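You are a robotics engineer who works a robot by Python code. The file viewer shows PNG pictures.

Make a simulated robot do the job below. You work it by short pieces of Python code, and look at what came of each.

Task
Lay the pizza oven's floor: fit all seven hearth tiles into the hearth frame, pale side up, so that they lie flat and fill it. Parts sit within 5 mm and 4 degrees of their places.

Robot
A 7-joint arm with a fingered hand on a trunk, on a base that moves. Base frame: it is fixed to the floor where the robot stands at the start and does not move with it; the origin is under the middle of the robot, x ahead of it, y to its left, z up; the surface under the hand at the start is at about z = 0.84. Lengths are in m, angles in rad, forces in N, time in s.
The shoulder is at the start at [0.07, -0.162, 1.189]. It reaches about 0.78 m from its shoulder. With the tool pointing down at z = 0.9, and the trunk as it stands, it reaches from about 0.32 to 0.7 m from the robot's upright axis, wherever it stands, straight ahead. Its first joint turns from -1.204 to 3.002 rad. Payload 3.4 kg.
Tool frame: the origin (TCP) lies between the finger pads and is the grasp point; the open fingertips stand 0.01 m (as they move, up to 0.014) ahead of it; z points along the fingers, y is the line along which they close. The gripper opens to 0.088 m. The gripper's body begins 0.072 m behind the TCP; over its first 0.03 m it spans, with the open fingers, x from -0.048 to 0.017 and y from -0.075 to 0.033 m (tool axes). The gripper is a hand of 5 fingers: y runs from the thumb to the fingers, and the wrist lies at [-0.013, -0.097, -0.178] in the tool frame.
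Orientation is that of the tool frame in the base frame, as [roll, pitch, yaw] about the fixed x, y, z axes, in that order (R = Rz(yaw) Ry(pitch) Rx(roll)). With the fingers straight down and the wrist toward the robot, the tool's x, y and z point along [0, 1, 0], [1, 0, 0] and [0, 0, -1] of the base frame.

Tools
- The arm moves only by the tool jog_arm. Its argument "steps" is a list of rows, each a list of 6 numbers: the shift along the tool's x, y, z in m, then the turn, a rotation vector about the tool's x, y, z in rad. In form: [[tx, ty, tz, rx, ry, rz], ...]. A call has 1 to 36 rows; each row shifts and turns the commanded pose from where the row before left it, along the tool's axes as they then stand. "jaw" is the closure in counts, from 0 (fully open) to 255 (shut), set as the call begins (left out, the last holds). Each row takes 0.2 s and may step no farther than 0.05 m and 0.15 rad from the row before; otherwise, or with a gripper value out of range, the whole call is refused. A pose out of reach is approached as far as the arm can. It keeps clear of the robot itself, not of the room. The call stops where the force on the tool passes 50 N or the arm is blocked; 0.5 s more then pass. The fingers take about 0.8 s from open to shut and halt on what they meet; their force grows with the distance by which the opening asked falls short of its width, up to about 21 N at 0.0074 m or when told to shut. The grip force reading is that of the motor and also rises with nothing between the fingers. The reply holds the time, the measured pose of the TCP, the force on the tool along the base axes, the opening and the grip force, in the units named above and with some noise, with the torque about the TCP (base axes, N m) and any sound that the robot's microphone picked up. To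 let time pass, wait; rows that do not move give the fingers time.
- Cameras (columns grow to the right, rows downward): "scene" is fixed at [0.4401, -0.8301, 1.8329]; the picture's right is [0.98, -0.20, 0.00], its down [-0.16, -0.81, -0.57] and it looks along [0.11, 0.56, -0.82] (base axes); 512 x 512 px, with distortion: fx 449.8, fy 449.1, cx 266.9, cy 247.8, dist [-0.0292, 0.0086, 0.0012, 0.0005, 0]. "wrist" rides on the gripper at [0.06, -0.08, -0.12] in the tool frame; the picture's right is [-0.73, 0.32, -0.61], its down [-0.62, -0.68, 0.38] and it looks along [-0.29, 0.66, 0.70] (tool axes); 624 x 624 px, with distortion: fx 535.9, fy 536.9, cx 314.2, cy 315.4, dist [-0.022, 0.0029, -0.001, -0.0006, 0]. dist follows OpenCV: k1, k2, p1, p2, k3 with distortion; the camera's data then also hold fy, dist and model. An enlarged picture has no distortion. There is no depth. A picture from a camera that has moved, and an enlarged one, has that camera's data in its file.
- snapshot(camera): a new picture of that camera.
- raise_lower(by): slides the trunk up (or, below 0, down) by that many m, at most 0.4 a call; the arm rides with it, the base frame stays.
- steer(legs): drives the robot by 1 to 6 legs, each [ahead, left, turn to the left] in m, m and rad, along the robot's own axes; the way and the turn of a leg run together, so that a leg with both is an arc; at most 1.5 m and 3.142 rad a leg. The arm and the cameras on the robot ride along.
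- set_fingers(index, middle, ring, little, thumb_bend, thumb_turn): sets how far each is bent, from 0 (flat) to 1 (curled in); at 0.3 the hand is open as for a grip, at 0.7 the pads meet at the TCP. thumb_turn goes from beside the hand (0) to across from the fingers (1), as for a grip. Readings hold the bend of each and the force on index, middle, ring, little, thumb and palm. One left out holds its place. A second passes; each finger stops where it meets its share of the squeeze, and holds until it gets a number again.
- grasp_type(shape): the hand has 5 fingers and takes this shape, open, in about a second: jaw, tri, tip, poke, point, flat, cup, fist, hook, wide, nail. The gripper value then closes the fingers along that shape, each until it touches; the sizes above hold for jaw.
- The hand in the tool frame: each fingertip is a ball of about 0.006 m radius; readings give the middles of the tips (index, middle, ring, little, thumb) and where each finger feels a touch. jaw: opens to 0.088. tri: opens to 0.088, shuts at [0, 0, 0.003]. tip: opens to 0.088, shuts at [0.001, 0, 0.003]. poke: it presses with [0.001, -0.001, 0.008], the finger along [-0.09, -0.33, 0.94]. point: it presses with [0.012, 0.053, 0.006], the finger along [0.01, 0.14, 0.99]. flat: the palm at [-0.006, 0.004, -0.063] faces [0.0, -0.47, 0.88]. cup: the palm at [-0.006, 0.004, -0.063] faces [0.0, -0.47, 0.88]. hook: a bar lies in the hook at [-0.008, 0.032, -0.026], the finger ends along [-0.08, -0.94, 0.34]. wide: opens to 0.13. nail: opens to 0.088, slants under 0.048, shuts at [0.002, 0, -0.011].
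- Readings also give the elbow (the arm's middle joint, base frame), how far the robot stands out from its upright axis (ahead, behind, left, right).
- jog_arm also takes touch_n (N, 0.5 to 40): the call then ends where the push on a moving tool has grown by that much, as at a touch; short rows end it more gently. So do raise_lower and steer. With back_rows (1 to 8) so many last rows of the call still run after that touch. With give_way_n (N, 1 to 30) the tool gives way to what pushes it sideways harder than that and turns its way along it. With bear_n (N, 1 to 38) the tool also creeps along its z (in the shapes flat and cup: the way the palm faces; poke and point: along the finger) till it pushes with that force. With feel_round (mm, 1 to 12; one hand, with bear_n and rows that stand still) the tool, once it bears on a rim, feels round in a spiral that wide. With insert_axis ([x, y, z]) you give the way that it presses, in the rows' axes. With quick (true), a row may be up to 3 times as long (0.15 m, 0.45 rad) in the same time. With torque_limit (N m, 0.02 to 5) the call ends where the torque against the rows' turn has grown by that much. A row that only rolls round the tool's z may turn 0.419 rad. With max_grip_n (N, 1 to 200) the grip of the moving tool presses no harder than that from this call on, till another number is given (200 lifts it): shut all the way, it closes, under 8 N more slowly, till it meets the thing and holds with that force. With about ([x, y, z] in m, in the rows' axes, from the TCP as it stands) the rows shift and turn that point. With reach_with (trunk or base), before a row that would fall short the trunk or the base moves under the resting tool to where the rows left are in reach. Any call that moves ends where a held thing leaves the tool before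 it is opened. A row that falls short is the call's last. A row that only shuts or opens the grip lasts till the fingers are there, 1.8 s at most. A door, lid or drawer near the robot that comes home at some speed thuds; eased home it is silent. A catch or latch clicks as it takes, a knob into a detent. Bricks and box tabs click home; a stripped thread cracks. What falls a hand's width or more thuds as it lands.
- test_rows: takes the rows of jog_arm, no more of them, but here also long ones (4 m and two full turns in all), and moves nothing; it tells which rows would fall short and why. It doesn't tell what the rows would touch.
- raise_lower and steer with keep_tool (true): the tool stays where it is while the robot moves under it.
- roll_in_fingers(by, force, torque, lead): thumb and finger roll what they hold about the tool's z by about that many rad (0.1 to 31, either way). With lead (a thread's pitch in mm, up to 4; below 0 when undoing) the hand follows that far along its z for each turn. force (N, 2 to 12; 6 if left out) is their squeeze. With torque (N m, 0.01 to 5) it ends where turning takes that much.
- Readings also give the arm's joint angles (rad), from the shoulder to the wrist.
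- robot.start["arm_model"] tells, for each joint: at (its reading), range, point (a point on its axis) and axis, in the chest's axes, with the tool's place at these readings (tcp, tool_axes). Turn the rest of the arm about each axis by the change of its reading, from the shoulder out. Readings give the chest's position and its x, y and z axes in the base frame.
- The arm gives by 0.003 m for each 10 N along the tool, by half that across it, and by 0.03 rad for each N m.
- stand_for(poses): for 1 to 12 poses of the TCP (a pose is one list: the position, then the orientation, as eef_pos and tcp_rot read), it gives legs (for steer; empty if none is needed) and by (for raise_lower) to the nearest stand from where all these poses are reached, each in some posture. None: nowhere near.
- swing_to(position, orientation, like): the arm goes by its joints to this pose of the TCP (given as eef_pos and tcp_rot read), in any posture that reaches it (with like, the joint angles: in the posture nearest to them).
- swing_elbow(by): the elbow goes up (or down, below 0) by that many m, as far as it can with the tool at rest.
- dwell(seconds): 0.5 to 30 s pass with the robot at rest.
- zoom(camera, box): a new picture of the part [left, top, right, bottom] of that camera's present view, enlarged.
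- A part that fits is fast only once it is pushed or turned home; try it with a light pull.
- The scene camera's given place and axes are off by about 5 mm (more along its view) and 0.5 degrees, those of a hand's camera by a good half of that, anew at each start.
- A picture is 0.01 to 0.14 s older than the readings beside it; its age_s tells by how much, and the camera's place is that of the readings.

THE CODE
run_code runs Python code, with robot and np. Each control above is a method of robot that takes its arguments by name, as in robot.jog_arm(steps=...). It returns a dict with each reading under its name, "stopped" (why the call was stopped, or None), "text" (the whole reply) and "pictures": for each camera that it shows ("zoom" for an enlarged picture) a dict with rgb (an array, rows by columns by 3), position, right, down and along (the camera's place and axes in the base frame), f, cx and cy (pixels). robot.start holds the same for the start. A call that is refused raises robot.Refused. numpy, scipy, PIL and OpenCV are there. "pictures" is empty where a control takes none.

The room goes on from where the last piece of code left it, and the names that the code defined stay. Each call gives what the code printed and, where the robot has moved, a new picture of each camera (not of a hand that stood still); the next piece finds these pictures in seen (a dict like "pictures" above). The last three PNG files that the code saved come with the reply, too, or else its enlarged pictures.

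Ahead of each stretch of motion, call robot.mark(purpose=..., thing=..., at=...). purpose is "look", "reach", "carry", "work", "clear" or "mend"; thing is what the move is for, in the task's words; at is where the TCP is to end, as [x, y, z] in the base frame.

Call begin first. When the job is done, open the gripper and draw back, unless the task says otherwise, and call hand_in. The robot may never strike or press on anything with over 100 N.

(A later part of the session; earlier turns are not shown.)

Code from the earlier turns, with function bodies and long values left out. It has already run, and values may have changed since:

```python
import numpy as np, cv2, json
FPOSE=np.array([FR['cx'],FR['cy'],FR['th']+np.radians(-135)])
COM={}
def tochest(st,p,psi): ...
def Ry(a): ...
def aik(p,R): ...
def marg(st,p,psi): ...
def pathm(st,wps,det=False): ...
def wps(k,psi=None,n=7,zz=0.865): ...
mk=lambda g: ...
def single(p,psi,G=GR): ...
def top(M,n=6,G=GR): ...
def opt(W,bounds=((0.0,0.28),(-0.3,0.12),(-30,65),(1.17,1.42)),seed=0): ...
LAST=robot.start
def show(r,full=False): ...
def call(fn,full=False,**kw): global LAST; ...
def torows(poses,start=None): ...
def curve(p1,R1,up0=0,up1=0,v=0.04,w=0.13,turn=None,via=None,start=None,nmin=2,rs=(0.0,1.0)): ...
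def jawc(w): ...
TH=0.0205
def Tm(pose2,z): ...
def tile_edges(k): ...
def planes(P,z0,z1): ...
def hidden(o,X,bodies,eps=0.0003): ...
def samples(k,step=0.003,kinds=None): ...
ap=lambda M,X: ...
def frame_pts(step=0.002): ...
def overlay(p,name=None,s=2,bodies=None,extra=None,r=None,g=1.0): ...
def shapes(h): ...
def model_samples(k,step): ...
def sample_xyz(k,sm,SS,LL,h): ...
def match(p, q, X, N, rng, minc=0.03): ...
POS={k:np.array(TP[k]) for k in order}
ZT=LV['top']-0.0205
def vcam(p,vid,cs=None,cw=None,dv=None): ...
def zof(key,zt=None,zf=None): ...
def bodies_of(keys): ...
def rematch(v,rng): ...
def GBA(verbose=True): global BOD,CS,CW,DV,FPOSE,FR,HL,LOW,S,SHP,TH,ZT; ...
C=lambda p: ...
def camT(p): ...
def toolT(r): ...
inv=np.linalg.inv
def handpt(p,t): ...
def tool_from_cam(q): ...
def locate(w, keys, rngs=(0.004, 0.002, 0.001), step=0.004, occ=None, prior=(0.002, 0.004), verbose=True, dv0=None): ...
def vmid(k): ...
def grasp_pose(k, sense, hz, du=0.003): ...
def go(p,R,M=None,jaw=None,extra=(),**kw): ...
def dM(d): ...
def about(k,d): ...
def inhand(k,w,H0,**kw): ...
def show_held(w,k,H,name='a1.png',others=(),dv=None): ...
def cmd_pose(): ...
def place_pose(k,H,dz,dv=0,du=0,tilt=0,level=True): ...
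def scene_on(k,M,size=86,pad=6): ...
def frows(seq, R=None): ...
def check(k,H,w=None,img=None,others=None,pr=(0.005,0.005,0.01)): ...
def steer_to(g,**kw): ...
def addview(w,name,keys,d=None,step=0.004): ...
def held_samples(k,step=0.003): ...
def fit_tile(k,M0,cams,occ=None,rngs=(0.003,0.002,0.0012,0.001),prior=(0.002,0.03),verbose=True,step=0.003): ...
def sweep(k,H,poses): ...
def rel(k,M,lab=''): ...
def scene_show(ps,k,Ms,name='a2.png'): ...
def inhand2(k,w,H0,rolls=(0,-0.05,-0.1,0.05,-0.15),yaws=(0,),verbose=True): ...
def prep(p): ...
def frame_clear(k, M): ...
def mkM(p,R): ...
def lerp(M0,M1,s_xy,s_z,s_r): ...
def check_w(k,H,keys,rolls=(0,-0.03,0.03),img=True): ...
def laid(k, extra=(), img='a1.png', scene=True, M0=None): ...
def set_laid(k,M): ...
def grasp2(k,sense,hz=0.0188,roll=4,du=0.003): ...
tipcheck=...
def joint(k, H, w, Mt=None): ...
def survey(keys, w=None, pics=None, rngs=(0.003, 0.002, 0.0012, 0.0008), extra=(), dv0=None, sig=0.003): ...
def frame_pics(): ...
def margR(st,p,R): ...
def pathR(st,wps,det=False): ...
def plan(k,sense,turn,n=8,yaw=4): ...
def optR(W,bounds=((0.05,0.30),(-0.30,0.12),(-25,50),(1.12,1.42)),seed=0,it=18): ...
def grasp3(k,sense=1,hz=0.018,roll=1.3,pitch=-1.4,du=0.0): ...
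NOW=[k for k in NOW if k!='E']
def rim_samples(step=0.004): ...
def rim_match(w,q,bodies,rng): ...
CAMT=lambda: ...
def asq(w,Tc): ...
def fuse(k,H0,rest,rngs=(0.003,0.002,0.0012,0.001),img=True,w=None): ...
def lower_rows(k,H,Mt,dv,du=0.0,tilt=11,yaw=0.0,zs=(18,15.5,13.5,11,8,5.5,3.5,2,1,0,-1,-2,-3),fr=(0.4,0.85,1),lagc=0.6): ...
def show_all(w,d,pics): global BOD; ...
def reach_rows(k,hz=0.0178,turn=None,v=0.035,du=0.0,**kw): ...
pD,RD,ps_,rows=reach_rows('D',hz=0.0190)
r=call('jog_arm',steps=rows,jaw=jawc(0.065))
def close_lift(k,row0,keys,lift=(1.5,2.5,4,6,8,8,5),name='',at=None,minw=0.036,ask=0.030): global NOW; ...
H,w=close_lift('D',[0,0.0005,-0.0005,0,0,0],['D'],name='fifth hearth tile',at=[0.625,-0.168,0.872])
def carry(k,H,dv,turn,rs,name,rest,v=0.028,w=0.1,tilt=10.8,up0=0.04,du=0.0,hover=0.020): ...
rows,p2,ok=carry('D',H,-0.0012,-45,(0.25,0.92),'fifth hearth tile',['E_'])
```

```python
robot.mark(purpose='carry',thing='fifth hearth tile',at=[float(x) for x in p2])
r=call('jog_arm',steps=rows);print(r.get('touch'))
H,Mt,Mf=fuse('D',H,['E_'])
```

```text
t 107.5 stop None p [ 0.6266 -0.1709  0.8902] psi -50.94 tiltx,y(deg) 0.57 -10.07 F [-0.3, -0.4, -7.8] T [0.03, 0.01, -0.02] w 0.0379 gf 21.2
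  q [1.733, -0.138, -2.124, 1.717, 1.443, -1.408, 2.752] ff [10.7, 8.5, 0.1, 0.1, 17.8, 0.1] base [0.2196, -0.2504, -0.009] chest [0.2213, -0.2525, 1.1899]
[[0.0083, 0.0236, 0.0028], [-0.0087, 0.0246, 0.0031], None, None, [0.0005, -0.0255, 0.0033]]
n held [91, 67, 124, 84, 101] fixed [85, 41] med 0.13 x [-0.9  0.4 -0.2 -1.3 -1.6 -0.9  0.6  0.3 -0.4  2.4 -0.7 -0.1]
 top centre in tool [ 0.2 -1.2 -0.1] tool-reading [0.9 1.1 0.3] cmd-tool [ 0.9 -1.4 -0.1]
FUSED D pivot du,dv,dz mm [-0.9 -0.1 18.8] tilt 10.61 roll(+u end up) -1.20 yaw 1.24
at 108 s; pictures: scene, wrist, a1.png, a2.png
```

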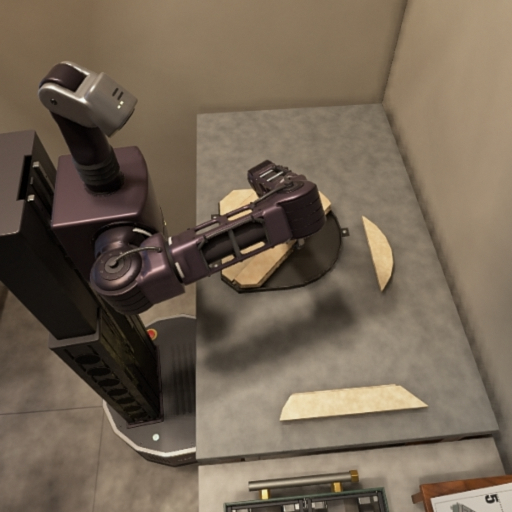

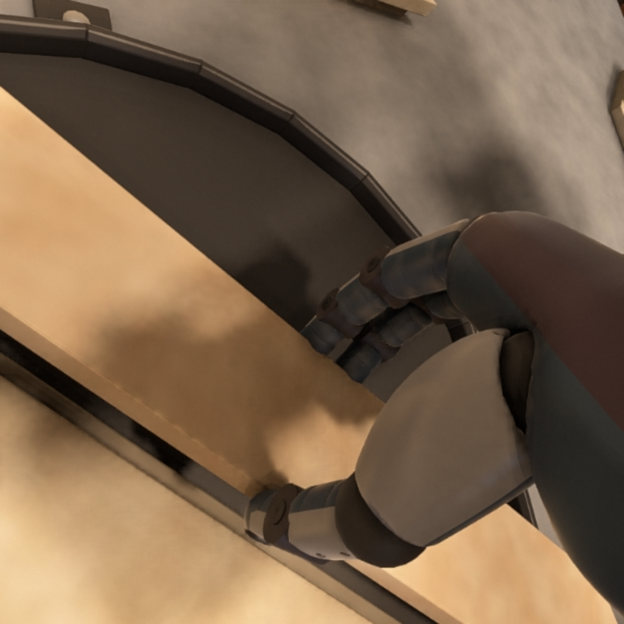

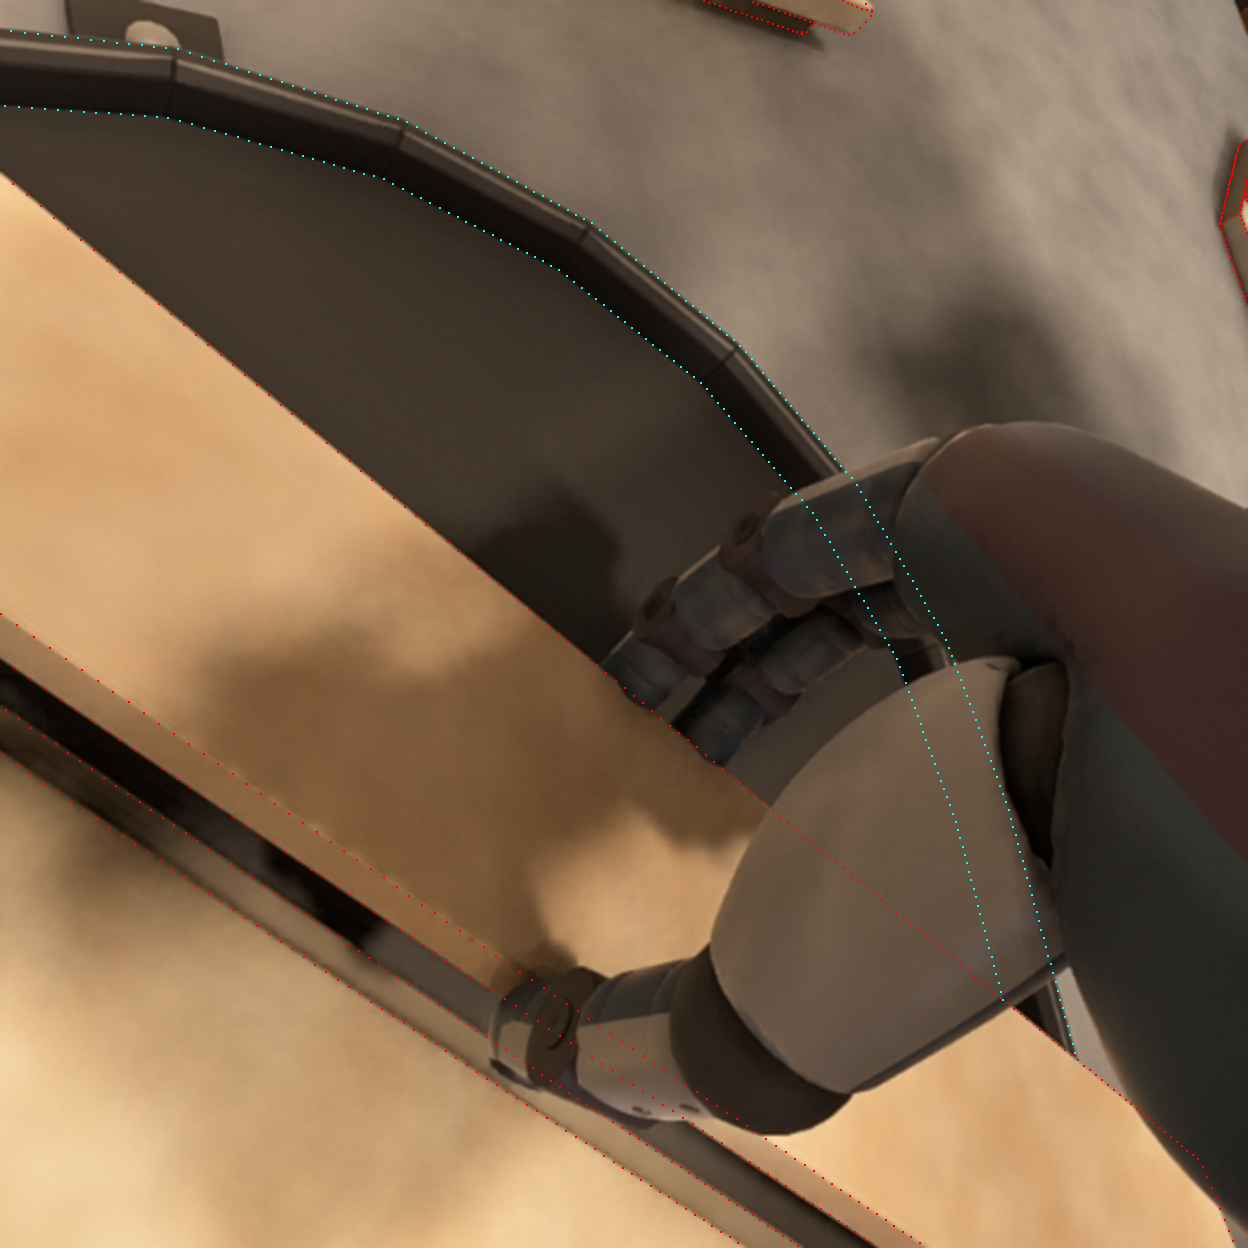

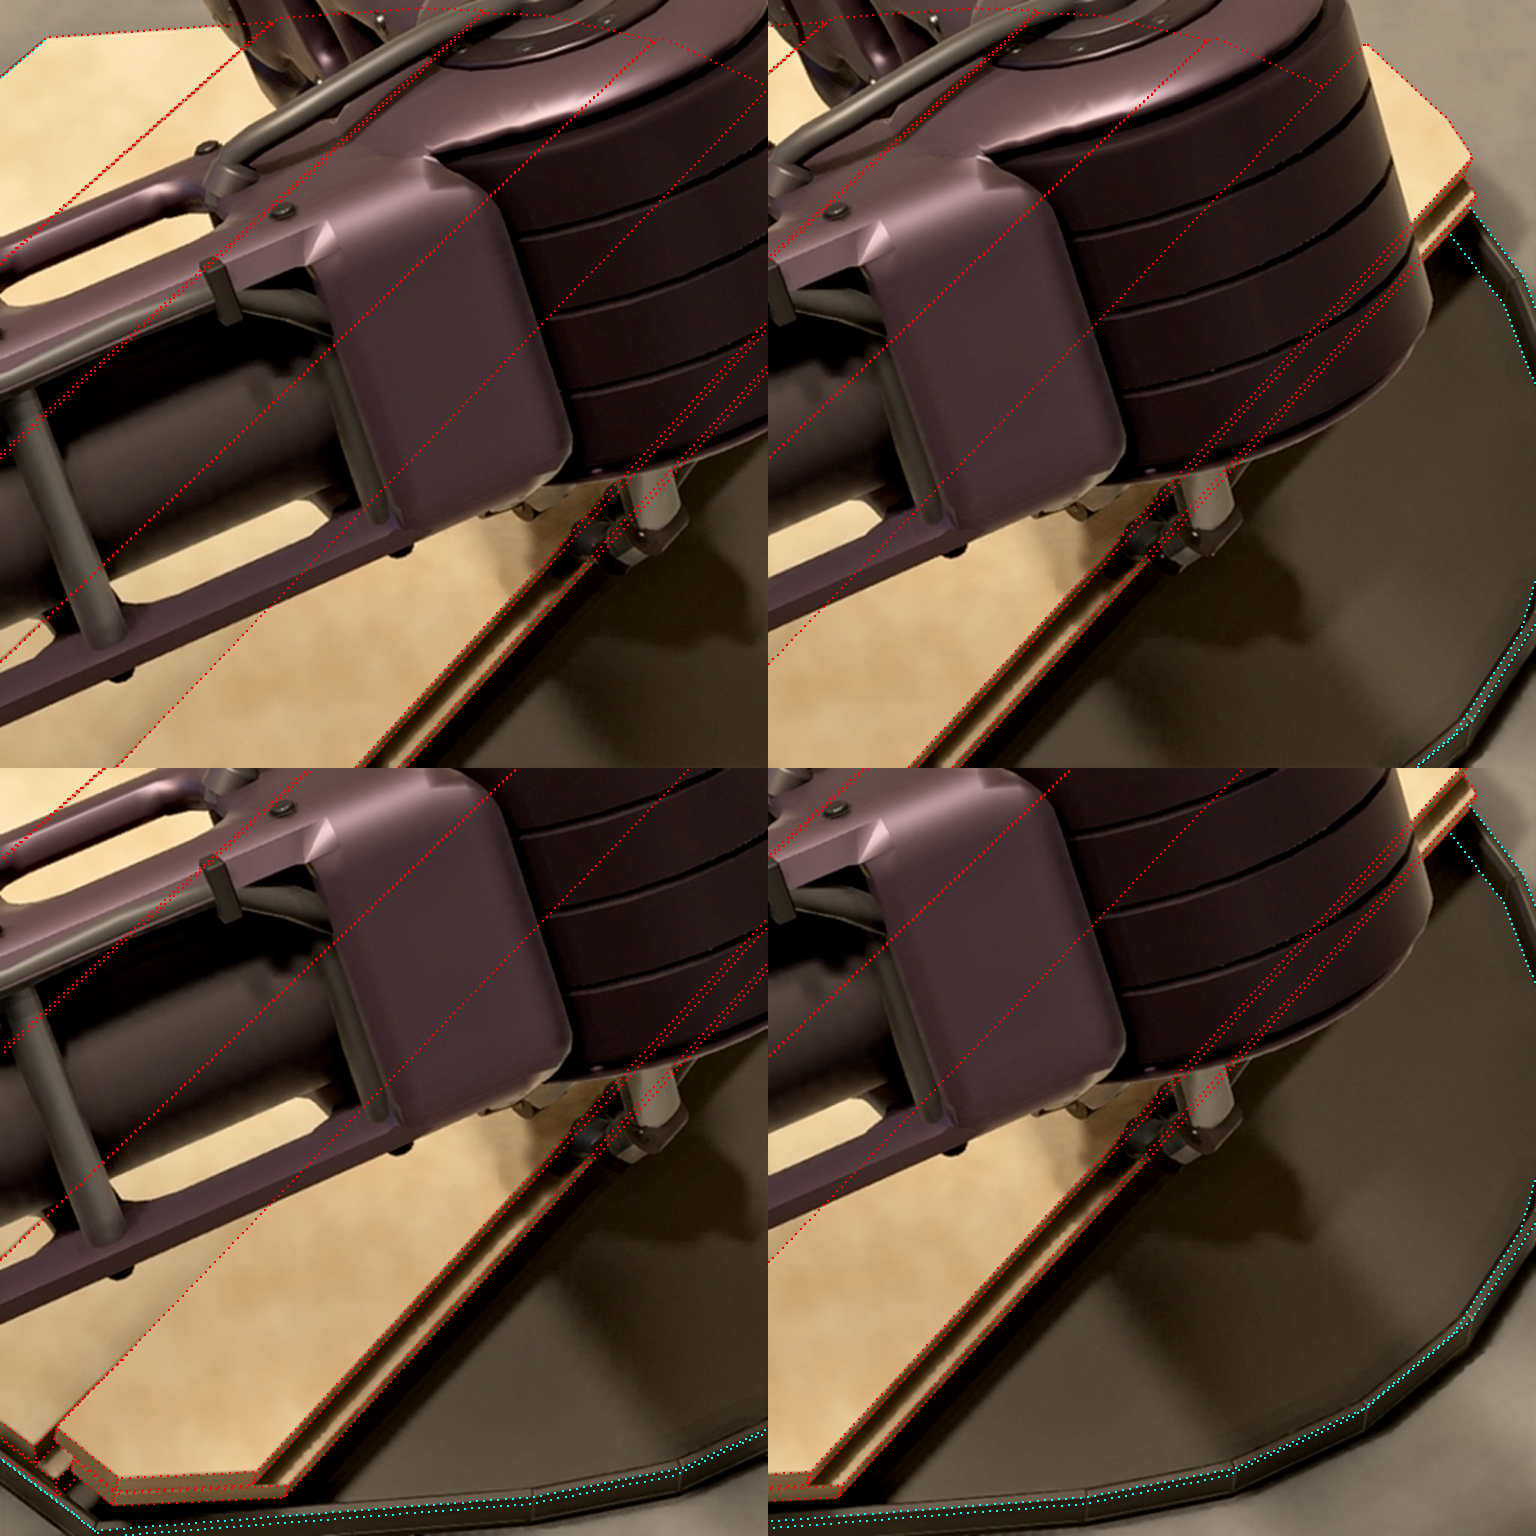

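```python
rows=lower_rows('D',H,Mt,-0.0018,du=0.0001,tilt=10.3,yaw=0.4,zs=(17,15,13.5,11,8,5.5,3.5,2,1,0,-1,-2,-3));t=robot.test_rows(steps=rows)['text'];print(t)
if t.startswith('every'):
    r=call('jog_arm',steps=rows,touch_n=4);print(r.get('touch'))
    H,Mt,Mf=fuse('D',H,['E_'])
```

```text
shift [-0.6 -1.  -0.1]
every row is in reach
fingertips at the last pose, as now bent (base frame): [[0.648, -0.187, 0.86], [0.635, -0.197, 0.859], [0.612, -0.188, 0.923], [0.605, -0.194, 0.927], [0.607, -0.149, 0.871]]
t 110.8 stop stopped in row 13: the force on the tool changed by as much as was asked; the commanded pose now lies on the row's line, as far along as the tool got p [ 0.6262 -0.171   0.8703] psi -51.73 tiltx,y(deg) -0.69 -9.78 F [-0.7, 0.3, -6.4] T [0.02, -0.02, 0.02] w 0.0384 gf 20.8
  q [1.684, -0.161, -2.147, 1.669, 1.433, -1.408, 2.745] ff [11.5, 9.2, 0.0, 0.1, 19.6, 0.0] base [0.2196, -0.2504, -0.009] chest [0.221, -0.2526, 1.1899]
[[0.0082, 0.024, 0.0026], [-0.008, 0.0238, 0.0035], None, None, [0.0008, -0.0244, 0.0023]]
n held [102, 84, 127, 102, 110] fixed [76, 23] med 0.1 x [-0.2 -0.3 -1.2 -1.7 -1.1 -0.7  0.  -0.   0.1 -2.7 -3.3 -2.2]
 top centre in tool [ 0.4 -1.2 -0.5] tool-reading [ 1.5 -0.1  1.7] cmd-tool [-0.5 -0.6 -1.9]
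FUSED D pivot du,dv,dz mm [ 1.3 -1.   1. ] tilt 9.67 roll(+u end up) 0.18 yaw -0.62
at 111 s; pictures: scene, wrist, a1.png, a2.png
```

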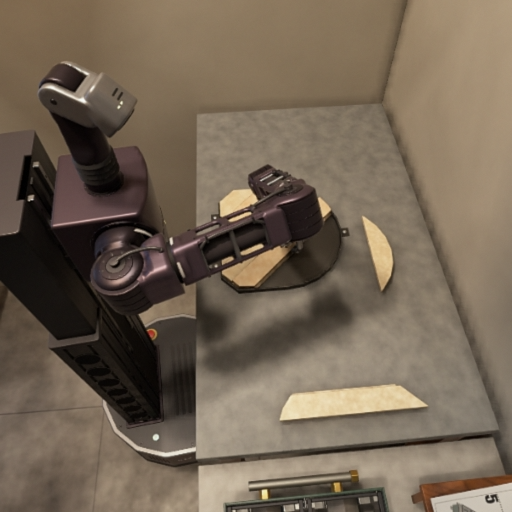

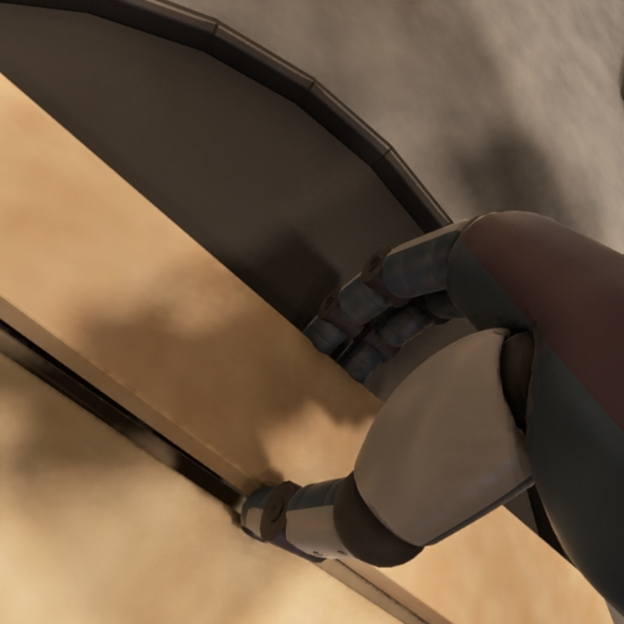

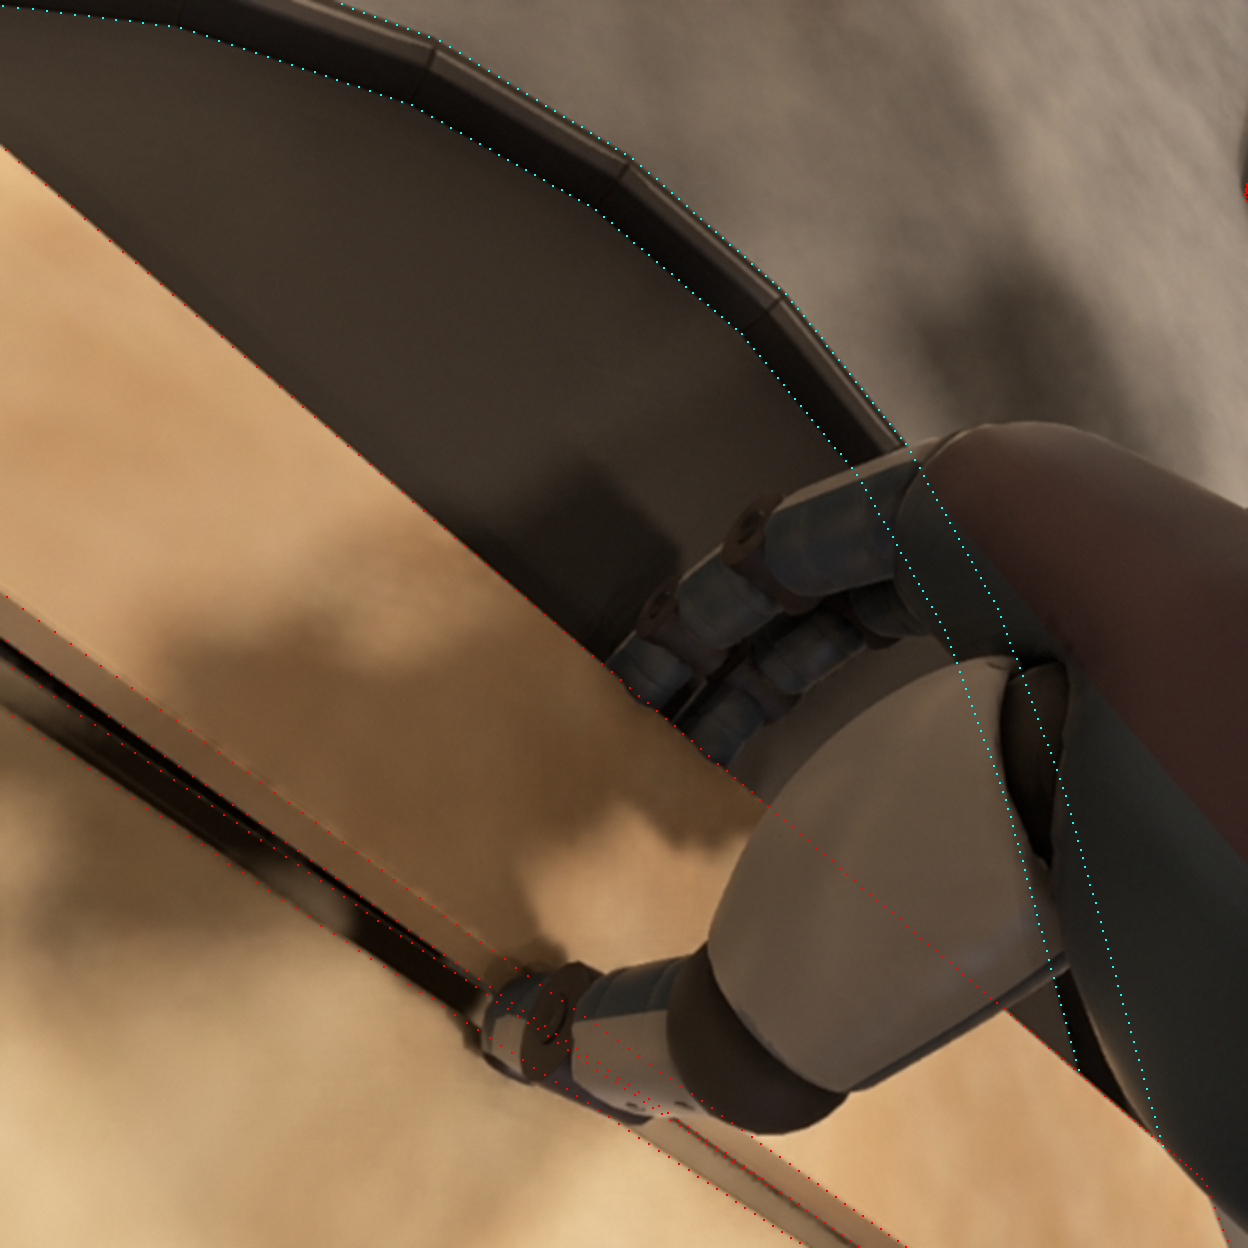

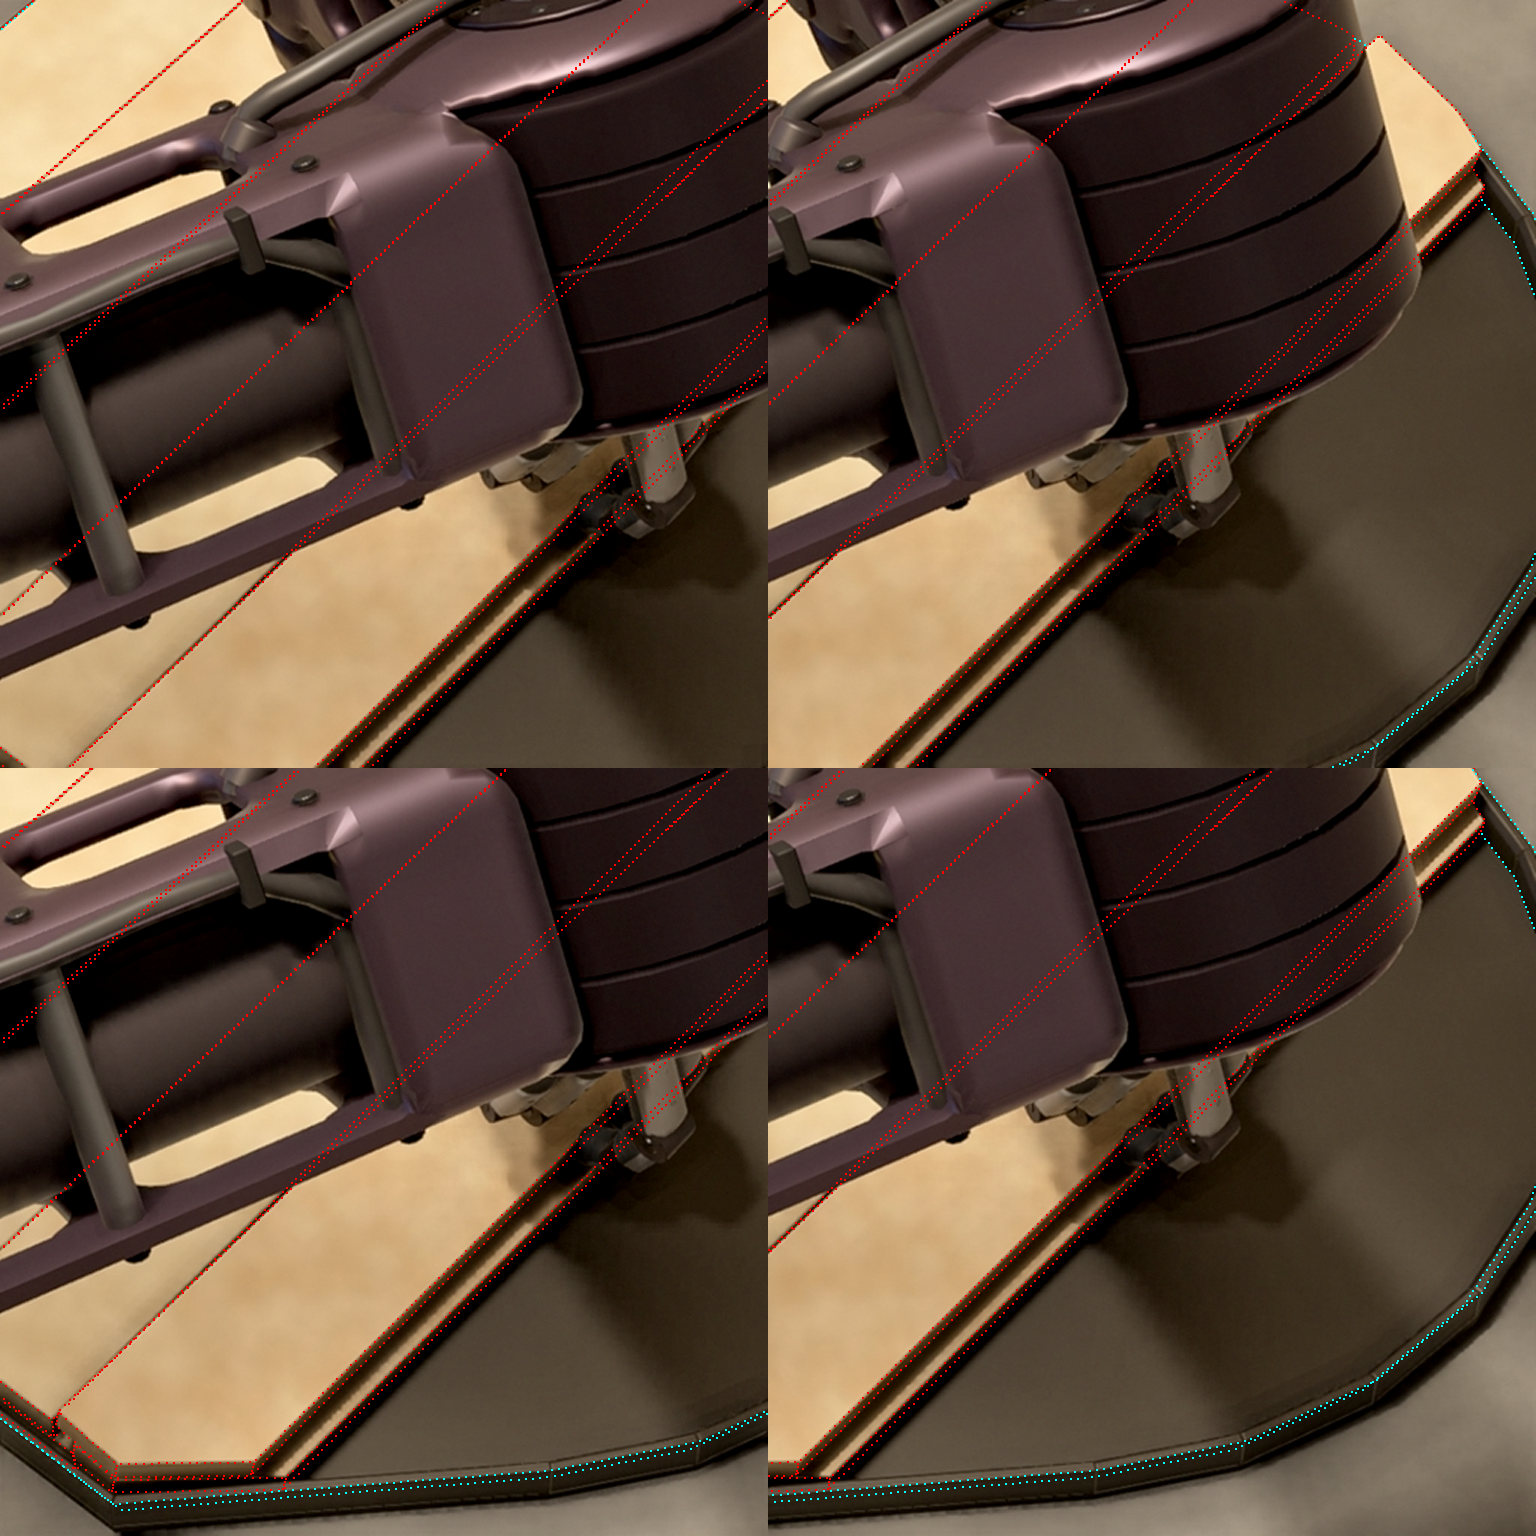

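```python
import inspect
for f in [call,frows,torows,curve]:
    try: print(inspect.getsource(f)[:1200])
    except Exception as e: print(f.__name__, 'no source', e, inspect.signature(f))
H,Mt,Mf=fuse('D',H,['E_'])
print(LAST['text'])
```

```text
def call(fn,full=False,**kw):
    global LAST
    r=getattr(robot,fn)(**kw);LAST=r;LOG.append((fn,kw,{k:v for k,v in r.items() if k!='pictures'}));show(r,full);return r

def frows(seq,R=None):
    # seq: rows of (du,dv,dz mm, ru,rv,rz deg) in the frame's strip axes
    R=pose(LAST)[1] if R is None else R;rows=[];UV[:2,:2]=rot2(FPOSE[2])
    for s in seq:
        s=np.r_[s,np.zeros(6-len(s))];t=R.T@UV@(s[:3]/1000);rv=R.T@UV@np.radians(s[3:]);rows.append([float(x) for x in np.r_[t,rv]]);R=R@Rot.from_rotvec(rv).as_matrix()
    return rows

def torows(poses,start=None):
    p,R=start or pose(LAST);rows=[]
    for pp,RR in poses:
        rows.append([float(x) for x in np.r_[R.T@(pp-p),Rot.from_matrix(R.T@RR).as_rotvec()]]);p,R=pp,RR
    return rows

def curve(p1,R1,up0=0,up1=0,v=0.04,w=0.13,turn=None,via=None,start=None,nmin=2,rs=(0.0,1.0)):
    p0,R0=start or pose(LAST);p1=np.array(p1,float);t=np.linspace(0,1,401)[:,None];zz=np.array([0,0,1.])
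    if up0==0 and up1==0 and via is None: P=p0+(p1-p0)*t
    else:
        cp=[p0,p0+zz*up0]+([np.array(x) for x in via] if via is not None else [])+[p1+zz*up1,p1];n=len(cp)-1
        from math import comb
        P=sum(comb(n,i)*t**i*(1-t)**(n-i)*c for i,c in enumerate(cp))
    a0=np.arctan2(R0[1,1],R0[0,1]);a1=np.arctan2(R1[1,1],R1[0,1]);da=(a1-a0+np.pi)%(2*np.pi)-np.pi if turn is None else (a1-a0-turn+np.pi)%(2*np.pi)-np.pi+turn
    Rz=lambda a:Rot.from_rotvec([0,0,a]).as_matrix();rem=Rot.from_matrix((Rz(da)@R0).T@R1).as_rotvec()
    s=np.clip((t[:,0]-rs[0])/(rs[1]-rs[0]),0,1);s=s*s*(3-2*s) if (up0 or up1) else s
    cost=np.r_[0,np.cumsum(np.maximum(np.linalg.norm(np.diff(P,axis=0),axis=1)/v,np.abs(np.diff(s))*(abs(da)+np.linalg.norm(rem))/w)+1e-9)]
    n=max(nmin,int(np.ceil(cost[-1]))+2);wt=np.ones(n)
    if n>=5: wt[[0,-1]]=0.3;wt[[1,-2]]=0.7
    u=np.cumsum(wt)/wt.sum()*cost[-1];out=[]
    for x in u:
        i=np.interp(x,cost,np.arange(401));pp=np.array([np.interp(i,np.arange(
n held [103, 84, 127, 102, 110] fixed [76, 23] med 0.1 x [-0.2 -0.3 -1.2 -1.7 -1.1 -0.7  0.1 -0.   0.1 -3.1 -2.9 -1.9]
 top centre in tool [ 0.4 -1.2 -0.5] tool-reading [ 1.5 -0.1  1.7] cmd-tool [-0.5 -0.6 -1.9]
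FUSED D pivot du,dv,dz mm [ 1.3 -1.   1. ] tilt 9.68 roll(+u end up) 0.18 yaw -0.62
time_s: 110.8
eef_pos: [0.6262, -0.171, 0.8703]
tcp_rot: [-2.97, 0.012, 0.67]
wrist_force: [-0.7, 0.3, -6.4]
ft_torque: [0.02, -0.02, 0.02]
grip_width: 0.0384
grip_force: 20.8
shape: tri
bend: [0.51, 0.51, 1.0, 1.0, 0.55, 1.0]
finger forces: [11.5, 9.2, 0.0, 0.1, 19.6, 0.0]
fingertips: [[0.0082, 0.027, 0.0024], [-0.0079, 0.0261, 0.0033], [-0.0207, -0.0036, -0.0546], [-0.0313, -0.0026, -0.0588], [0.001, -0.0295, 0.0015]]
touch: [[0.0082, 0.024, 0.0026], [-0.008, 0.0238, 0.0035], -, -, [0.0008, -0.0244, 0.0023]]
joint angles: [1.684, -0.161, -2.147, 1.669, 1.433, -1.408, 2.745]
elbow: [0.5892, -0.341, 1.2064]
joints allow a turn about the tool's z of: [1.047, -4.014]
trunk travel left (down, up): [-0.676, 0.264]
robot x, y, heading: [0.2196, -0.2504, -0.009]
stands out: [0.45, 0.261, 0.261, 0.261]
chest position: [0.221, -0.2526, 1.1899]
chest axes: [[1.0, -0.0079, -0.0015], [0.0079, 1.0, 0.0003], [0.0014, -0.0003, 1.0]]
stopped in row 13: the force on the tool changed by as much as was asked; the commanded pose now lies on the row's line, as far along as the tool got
at 111 s; pictures: scene, wrist, a1.png, a2.png
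```

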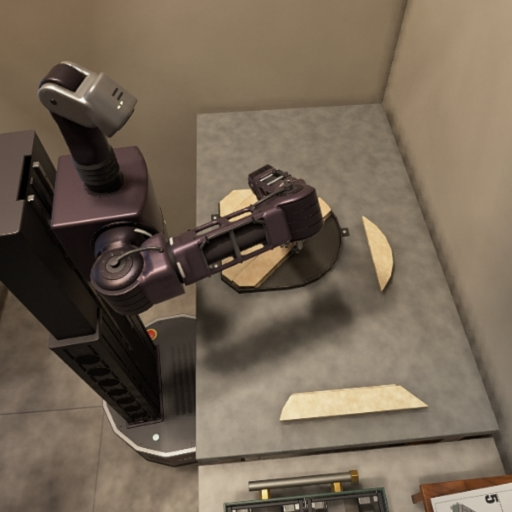

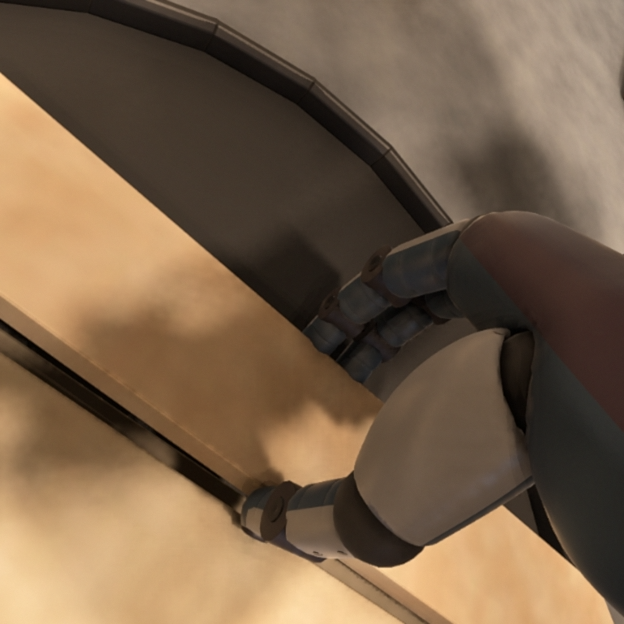

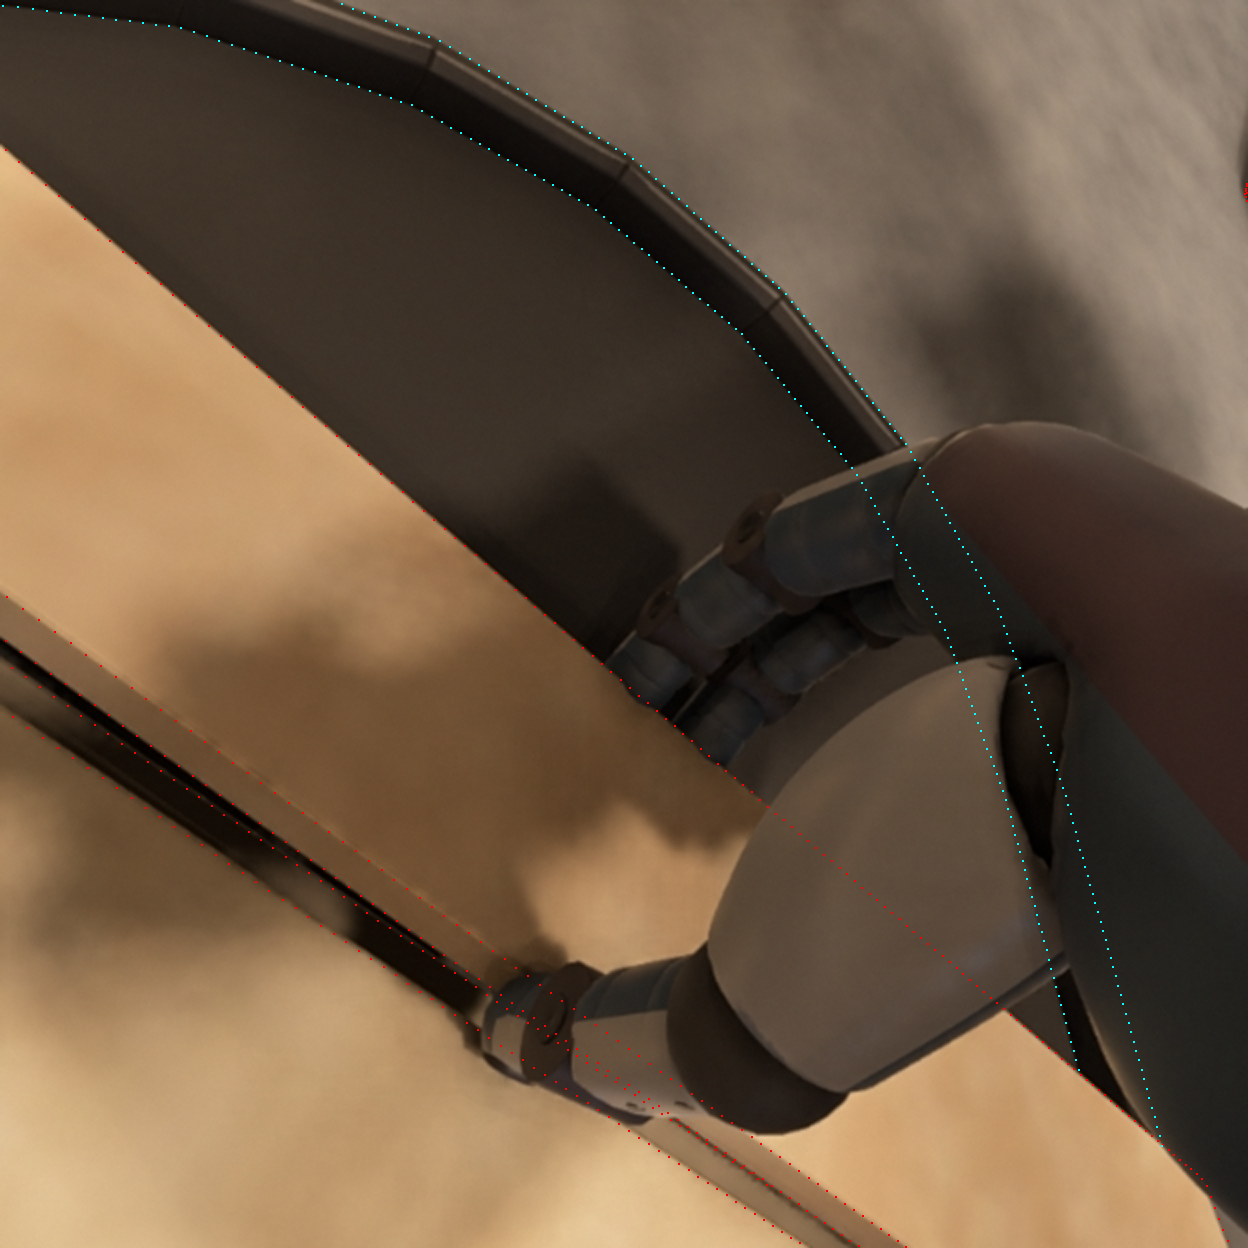

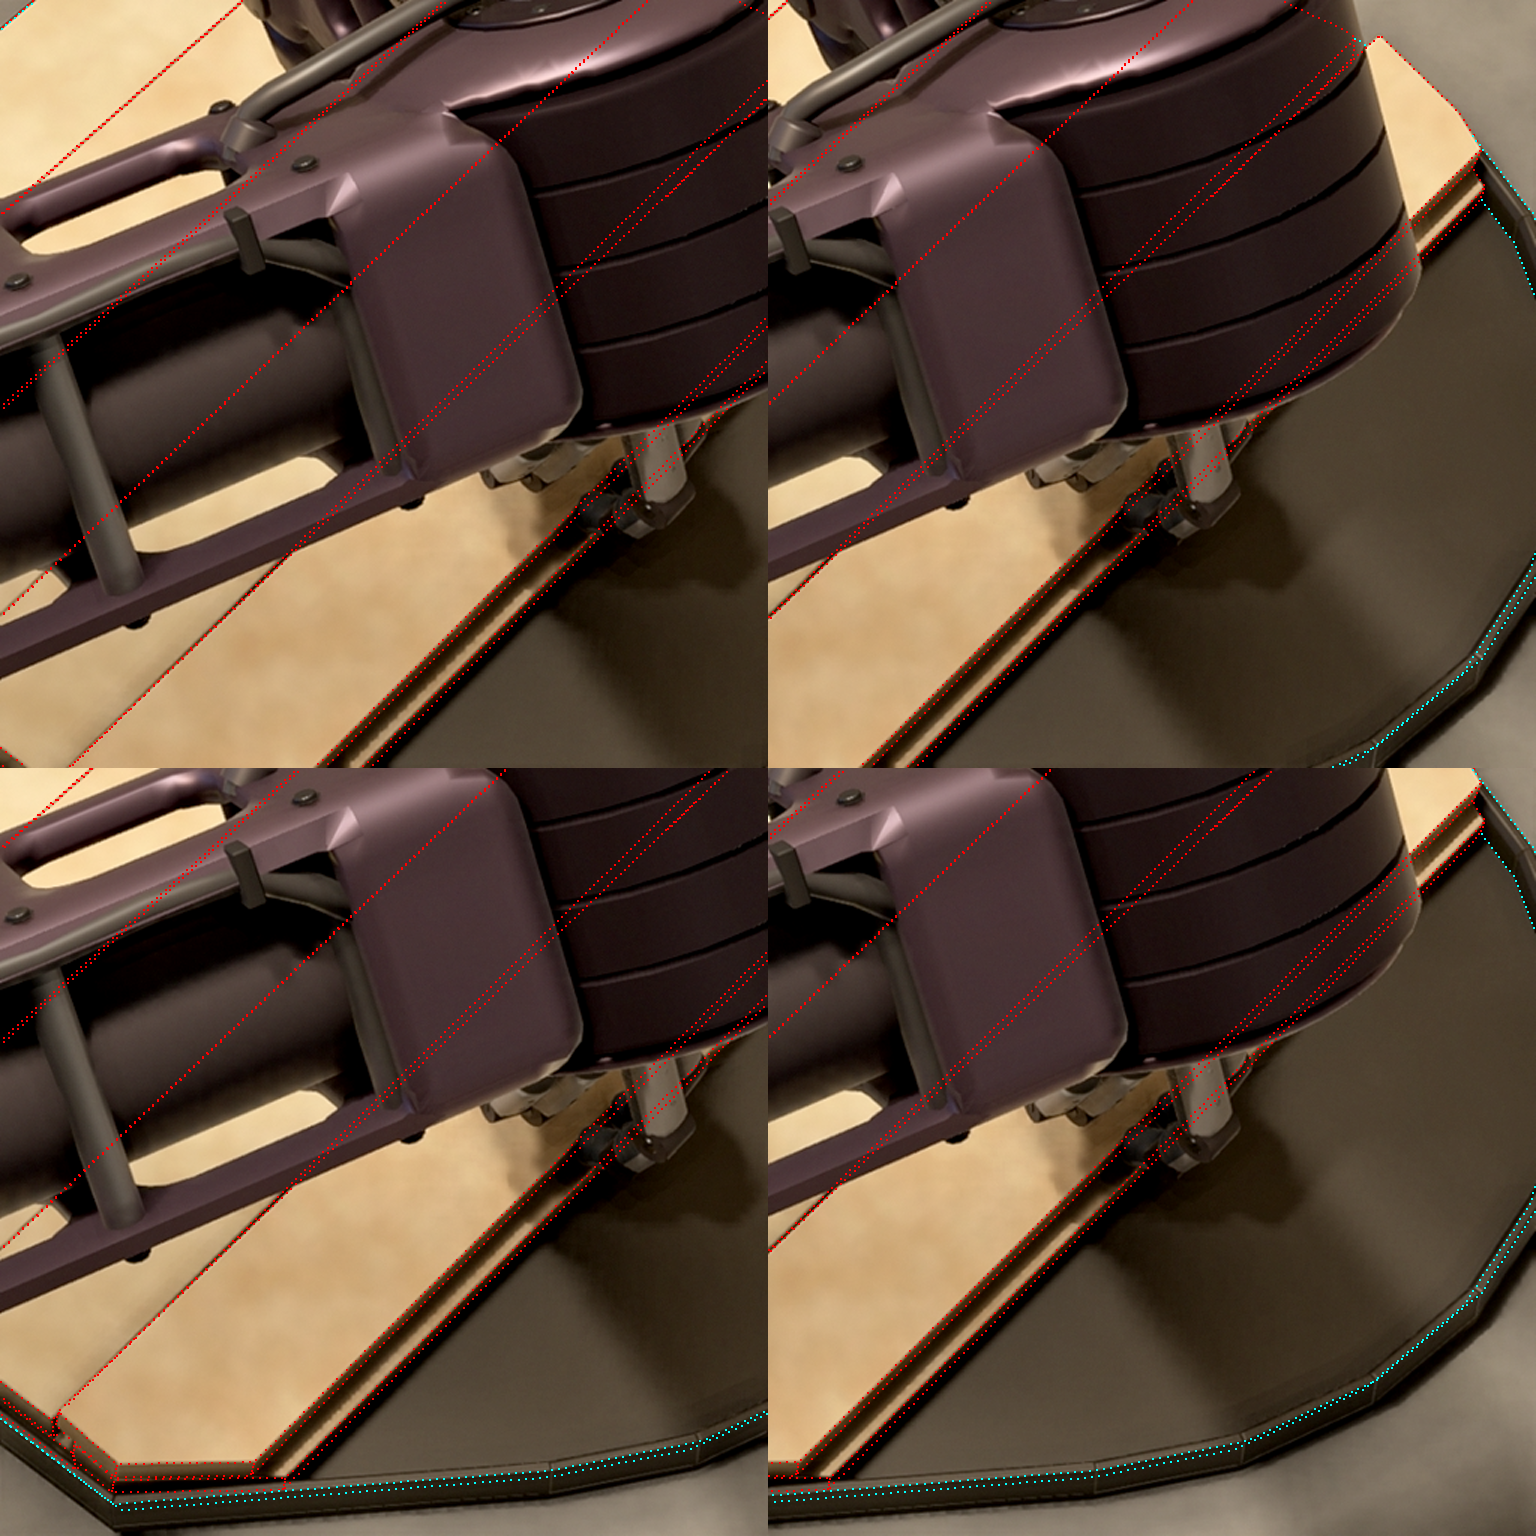

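```python
robot.mark(purpose='clear',thing='fifth hearth tile',at=[float(x) for x in LAST['eef_pos']])
r=call('jog_arm',steps=[[0]*6],jaw=jawc(0.057))
set_laid('D',Tm(FPOSE,FR['zf'])@dM(np.array([0.0012,-0.0006,0,0,0,np.radians(-0.5)])))
w=robot.snapshot(camera='wrist')['pictures']['wrist'];pics=frame_pics();d=survey(['D_'],w,pics,extra=['E_']);show_all(w,d,pics)
print(r['text'])
```

```text
t 112.2 stop None p [ 0.6261 -0.1711  0.8699] psi -51.71 tiltx,y(deg) -0.57 -9.78 F [0.8, -0.7, -0.2] T [0.0, -0.03, -0.01] w 0.0582 gf 0.2
  q [1.682, -0.159, -2.147, 1.667, 1.431, -1.407, 2.744] ff [0.1, 0.0, 0.1, 0.0, 0.1, 0.0] base [0.2196, -0.2504, -0.009] chest [0.2201, -0.2531, 1.1905]
dv [-0.4  0.3  0.5  0.3  0.2  1.1] med 0.16 {'D_': 398, 'E_': 78}
laid D pivot du,dv,dz mm [ 0.9 -0.3  0. ] tilt -0.00 roll(+u end up) 0.00 yaw -0.66
time_s: 112.2
eef_pos: [0.6261, -0.1711, 0.8699]
tcp_rot: [-2.97, 0.01, 0.67]
wrist_force: [0.8, -0.7, -0.2]
mean force: [0.03, -0.11, -1.34]
ft_torque: [0.0, -0.03, -0.01]
grip_width: 0.0582
grip_force: 0.2
shape: tri
bend: [0.44, 0.44, 0.96, 0.97, 0.43, 0.99]
finger forces: [0.1, 0.0, 0.1, 0.0, 0.1, 0.0]
fingertips: [[0.0083, 0.035, 0.0033], [-0.0075, 0.0337, 0.0039], [-0.0212, -0.0051, -0.0477], [-0.031, -0.0069, -0.053], [0.0003, -0.0358, 0.0028]]
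joint angles: [1.682, -0.159, -2.147, 1.667, 1.431, -1.407, 2.744]
elbow: [0.5875, -0.3456, 1.2086]
joints allow a turn about the tool's z of: [1.047, -4.014]
trunk travel left (down, up): [-0.676, 0.264]
robot x, y, heading: [0.2196, -0.2504, -0.009]
stands out: [0.452, 0.261, 0.261, 0.261]
chest position: [0.2201, -0.2531, 1.1905]
chest axes: [[1.0, -0.0079, -0.0009], [0.0079, 1.0, 0.0004], [0.0009, -0.0004, 1.0]]
at 112 s; pictures: scene, wrist, a1.png, a2.png
```

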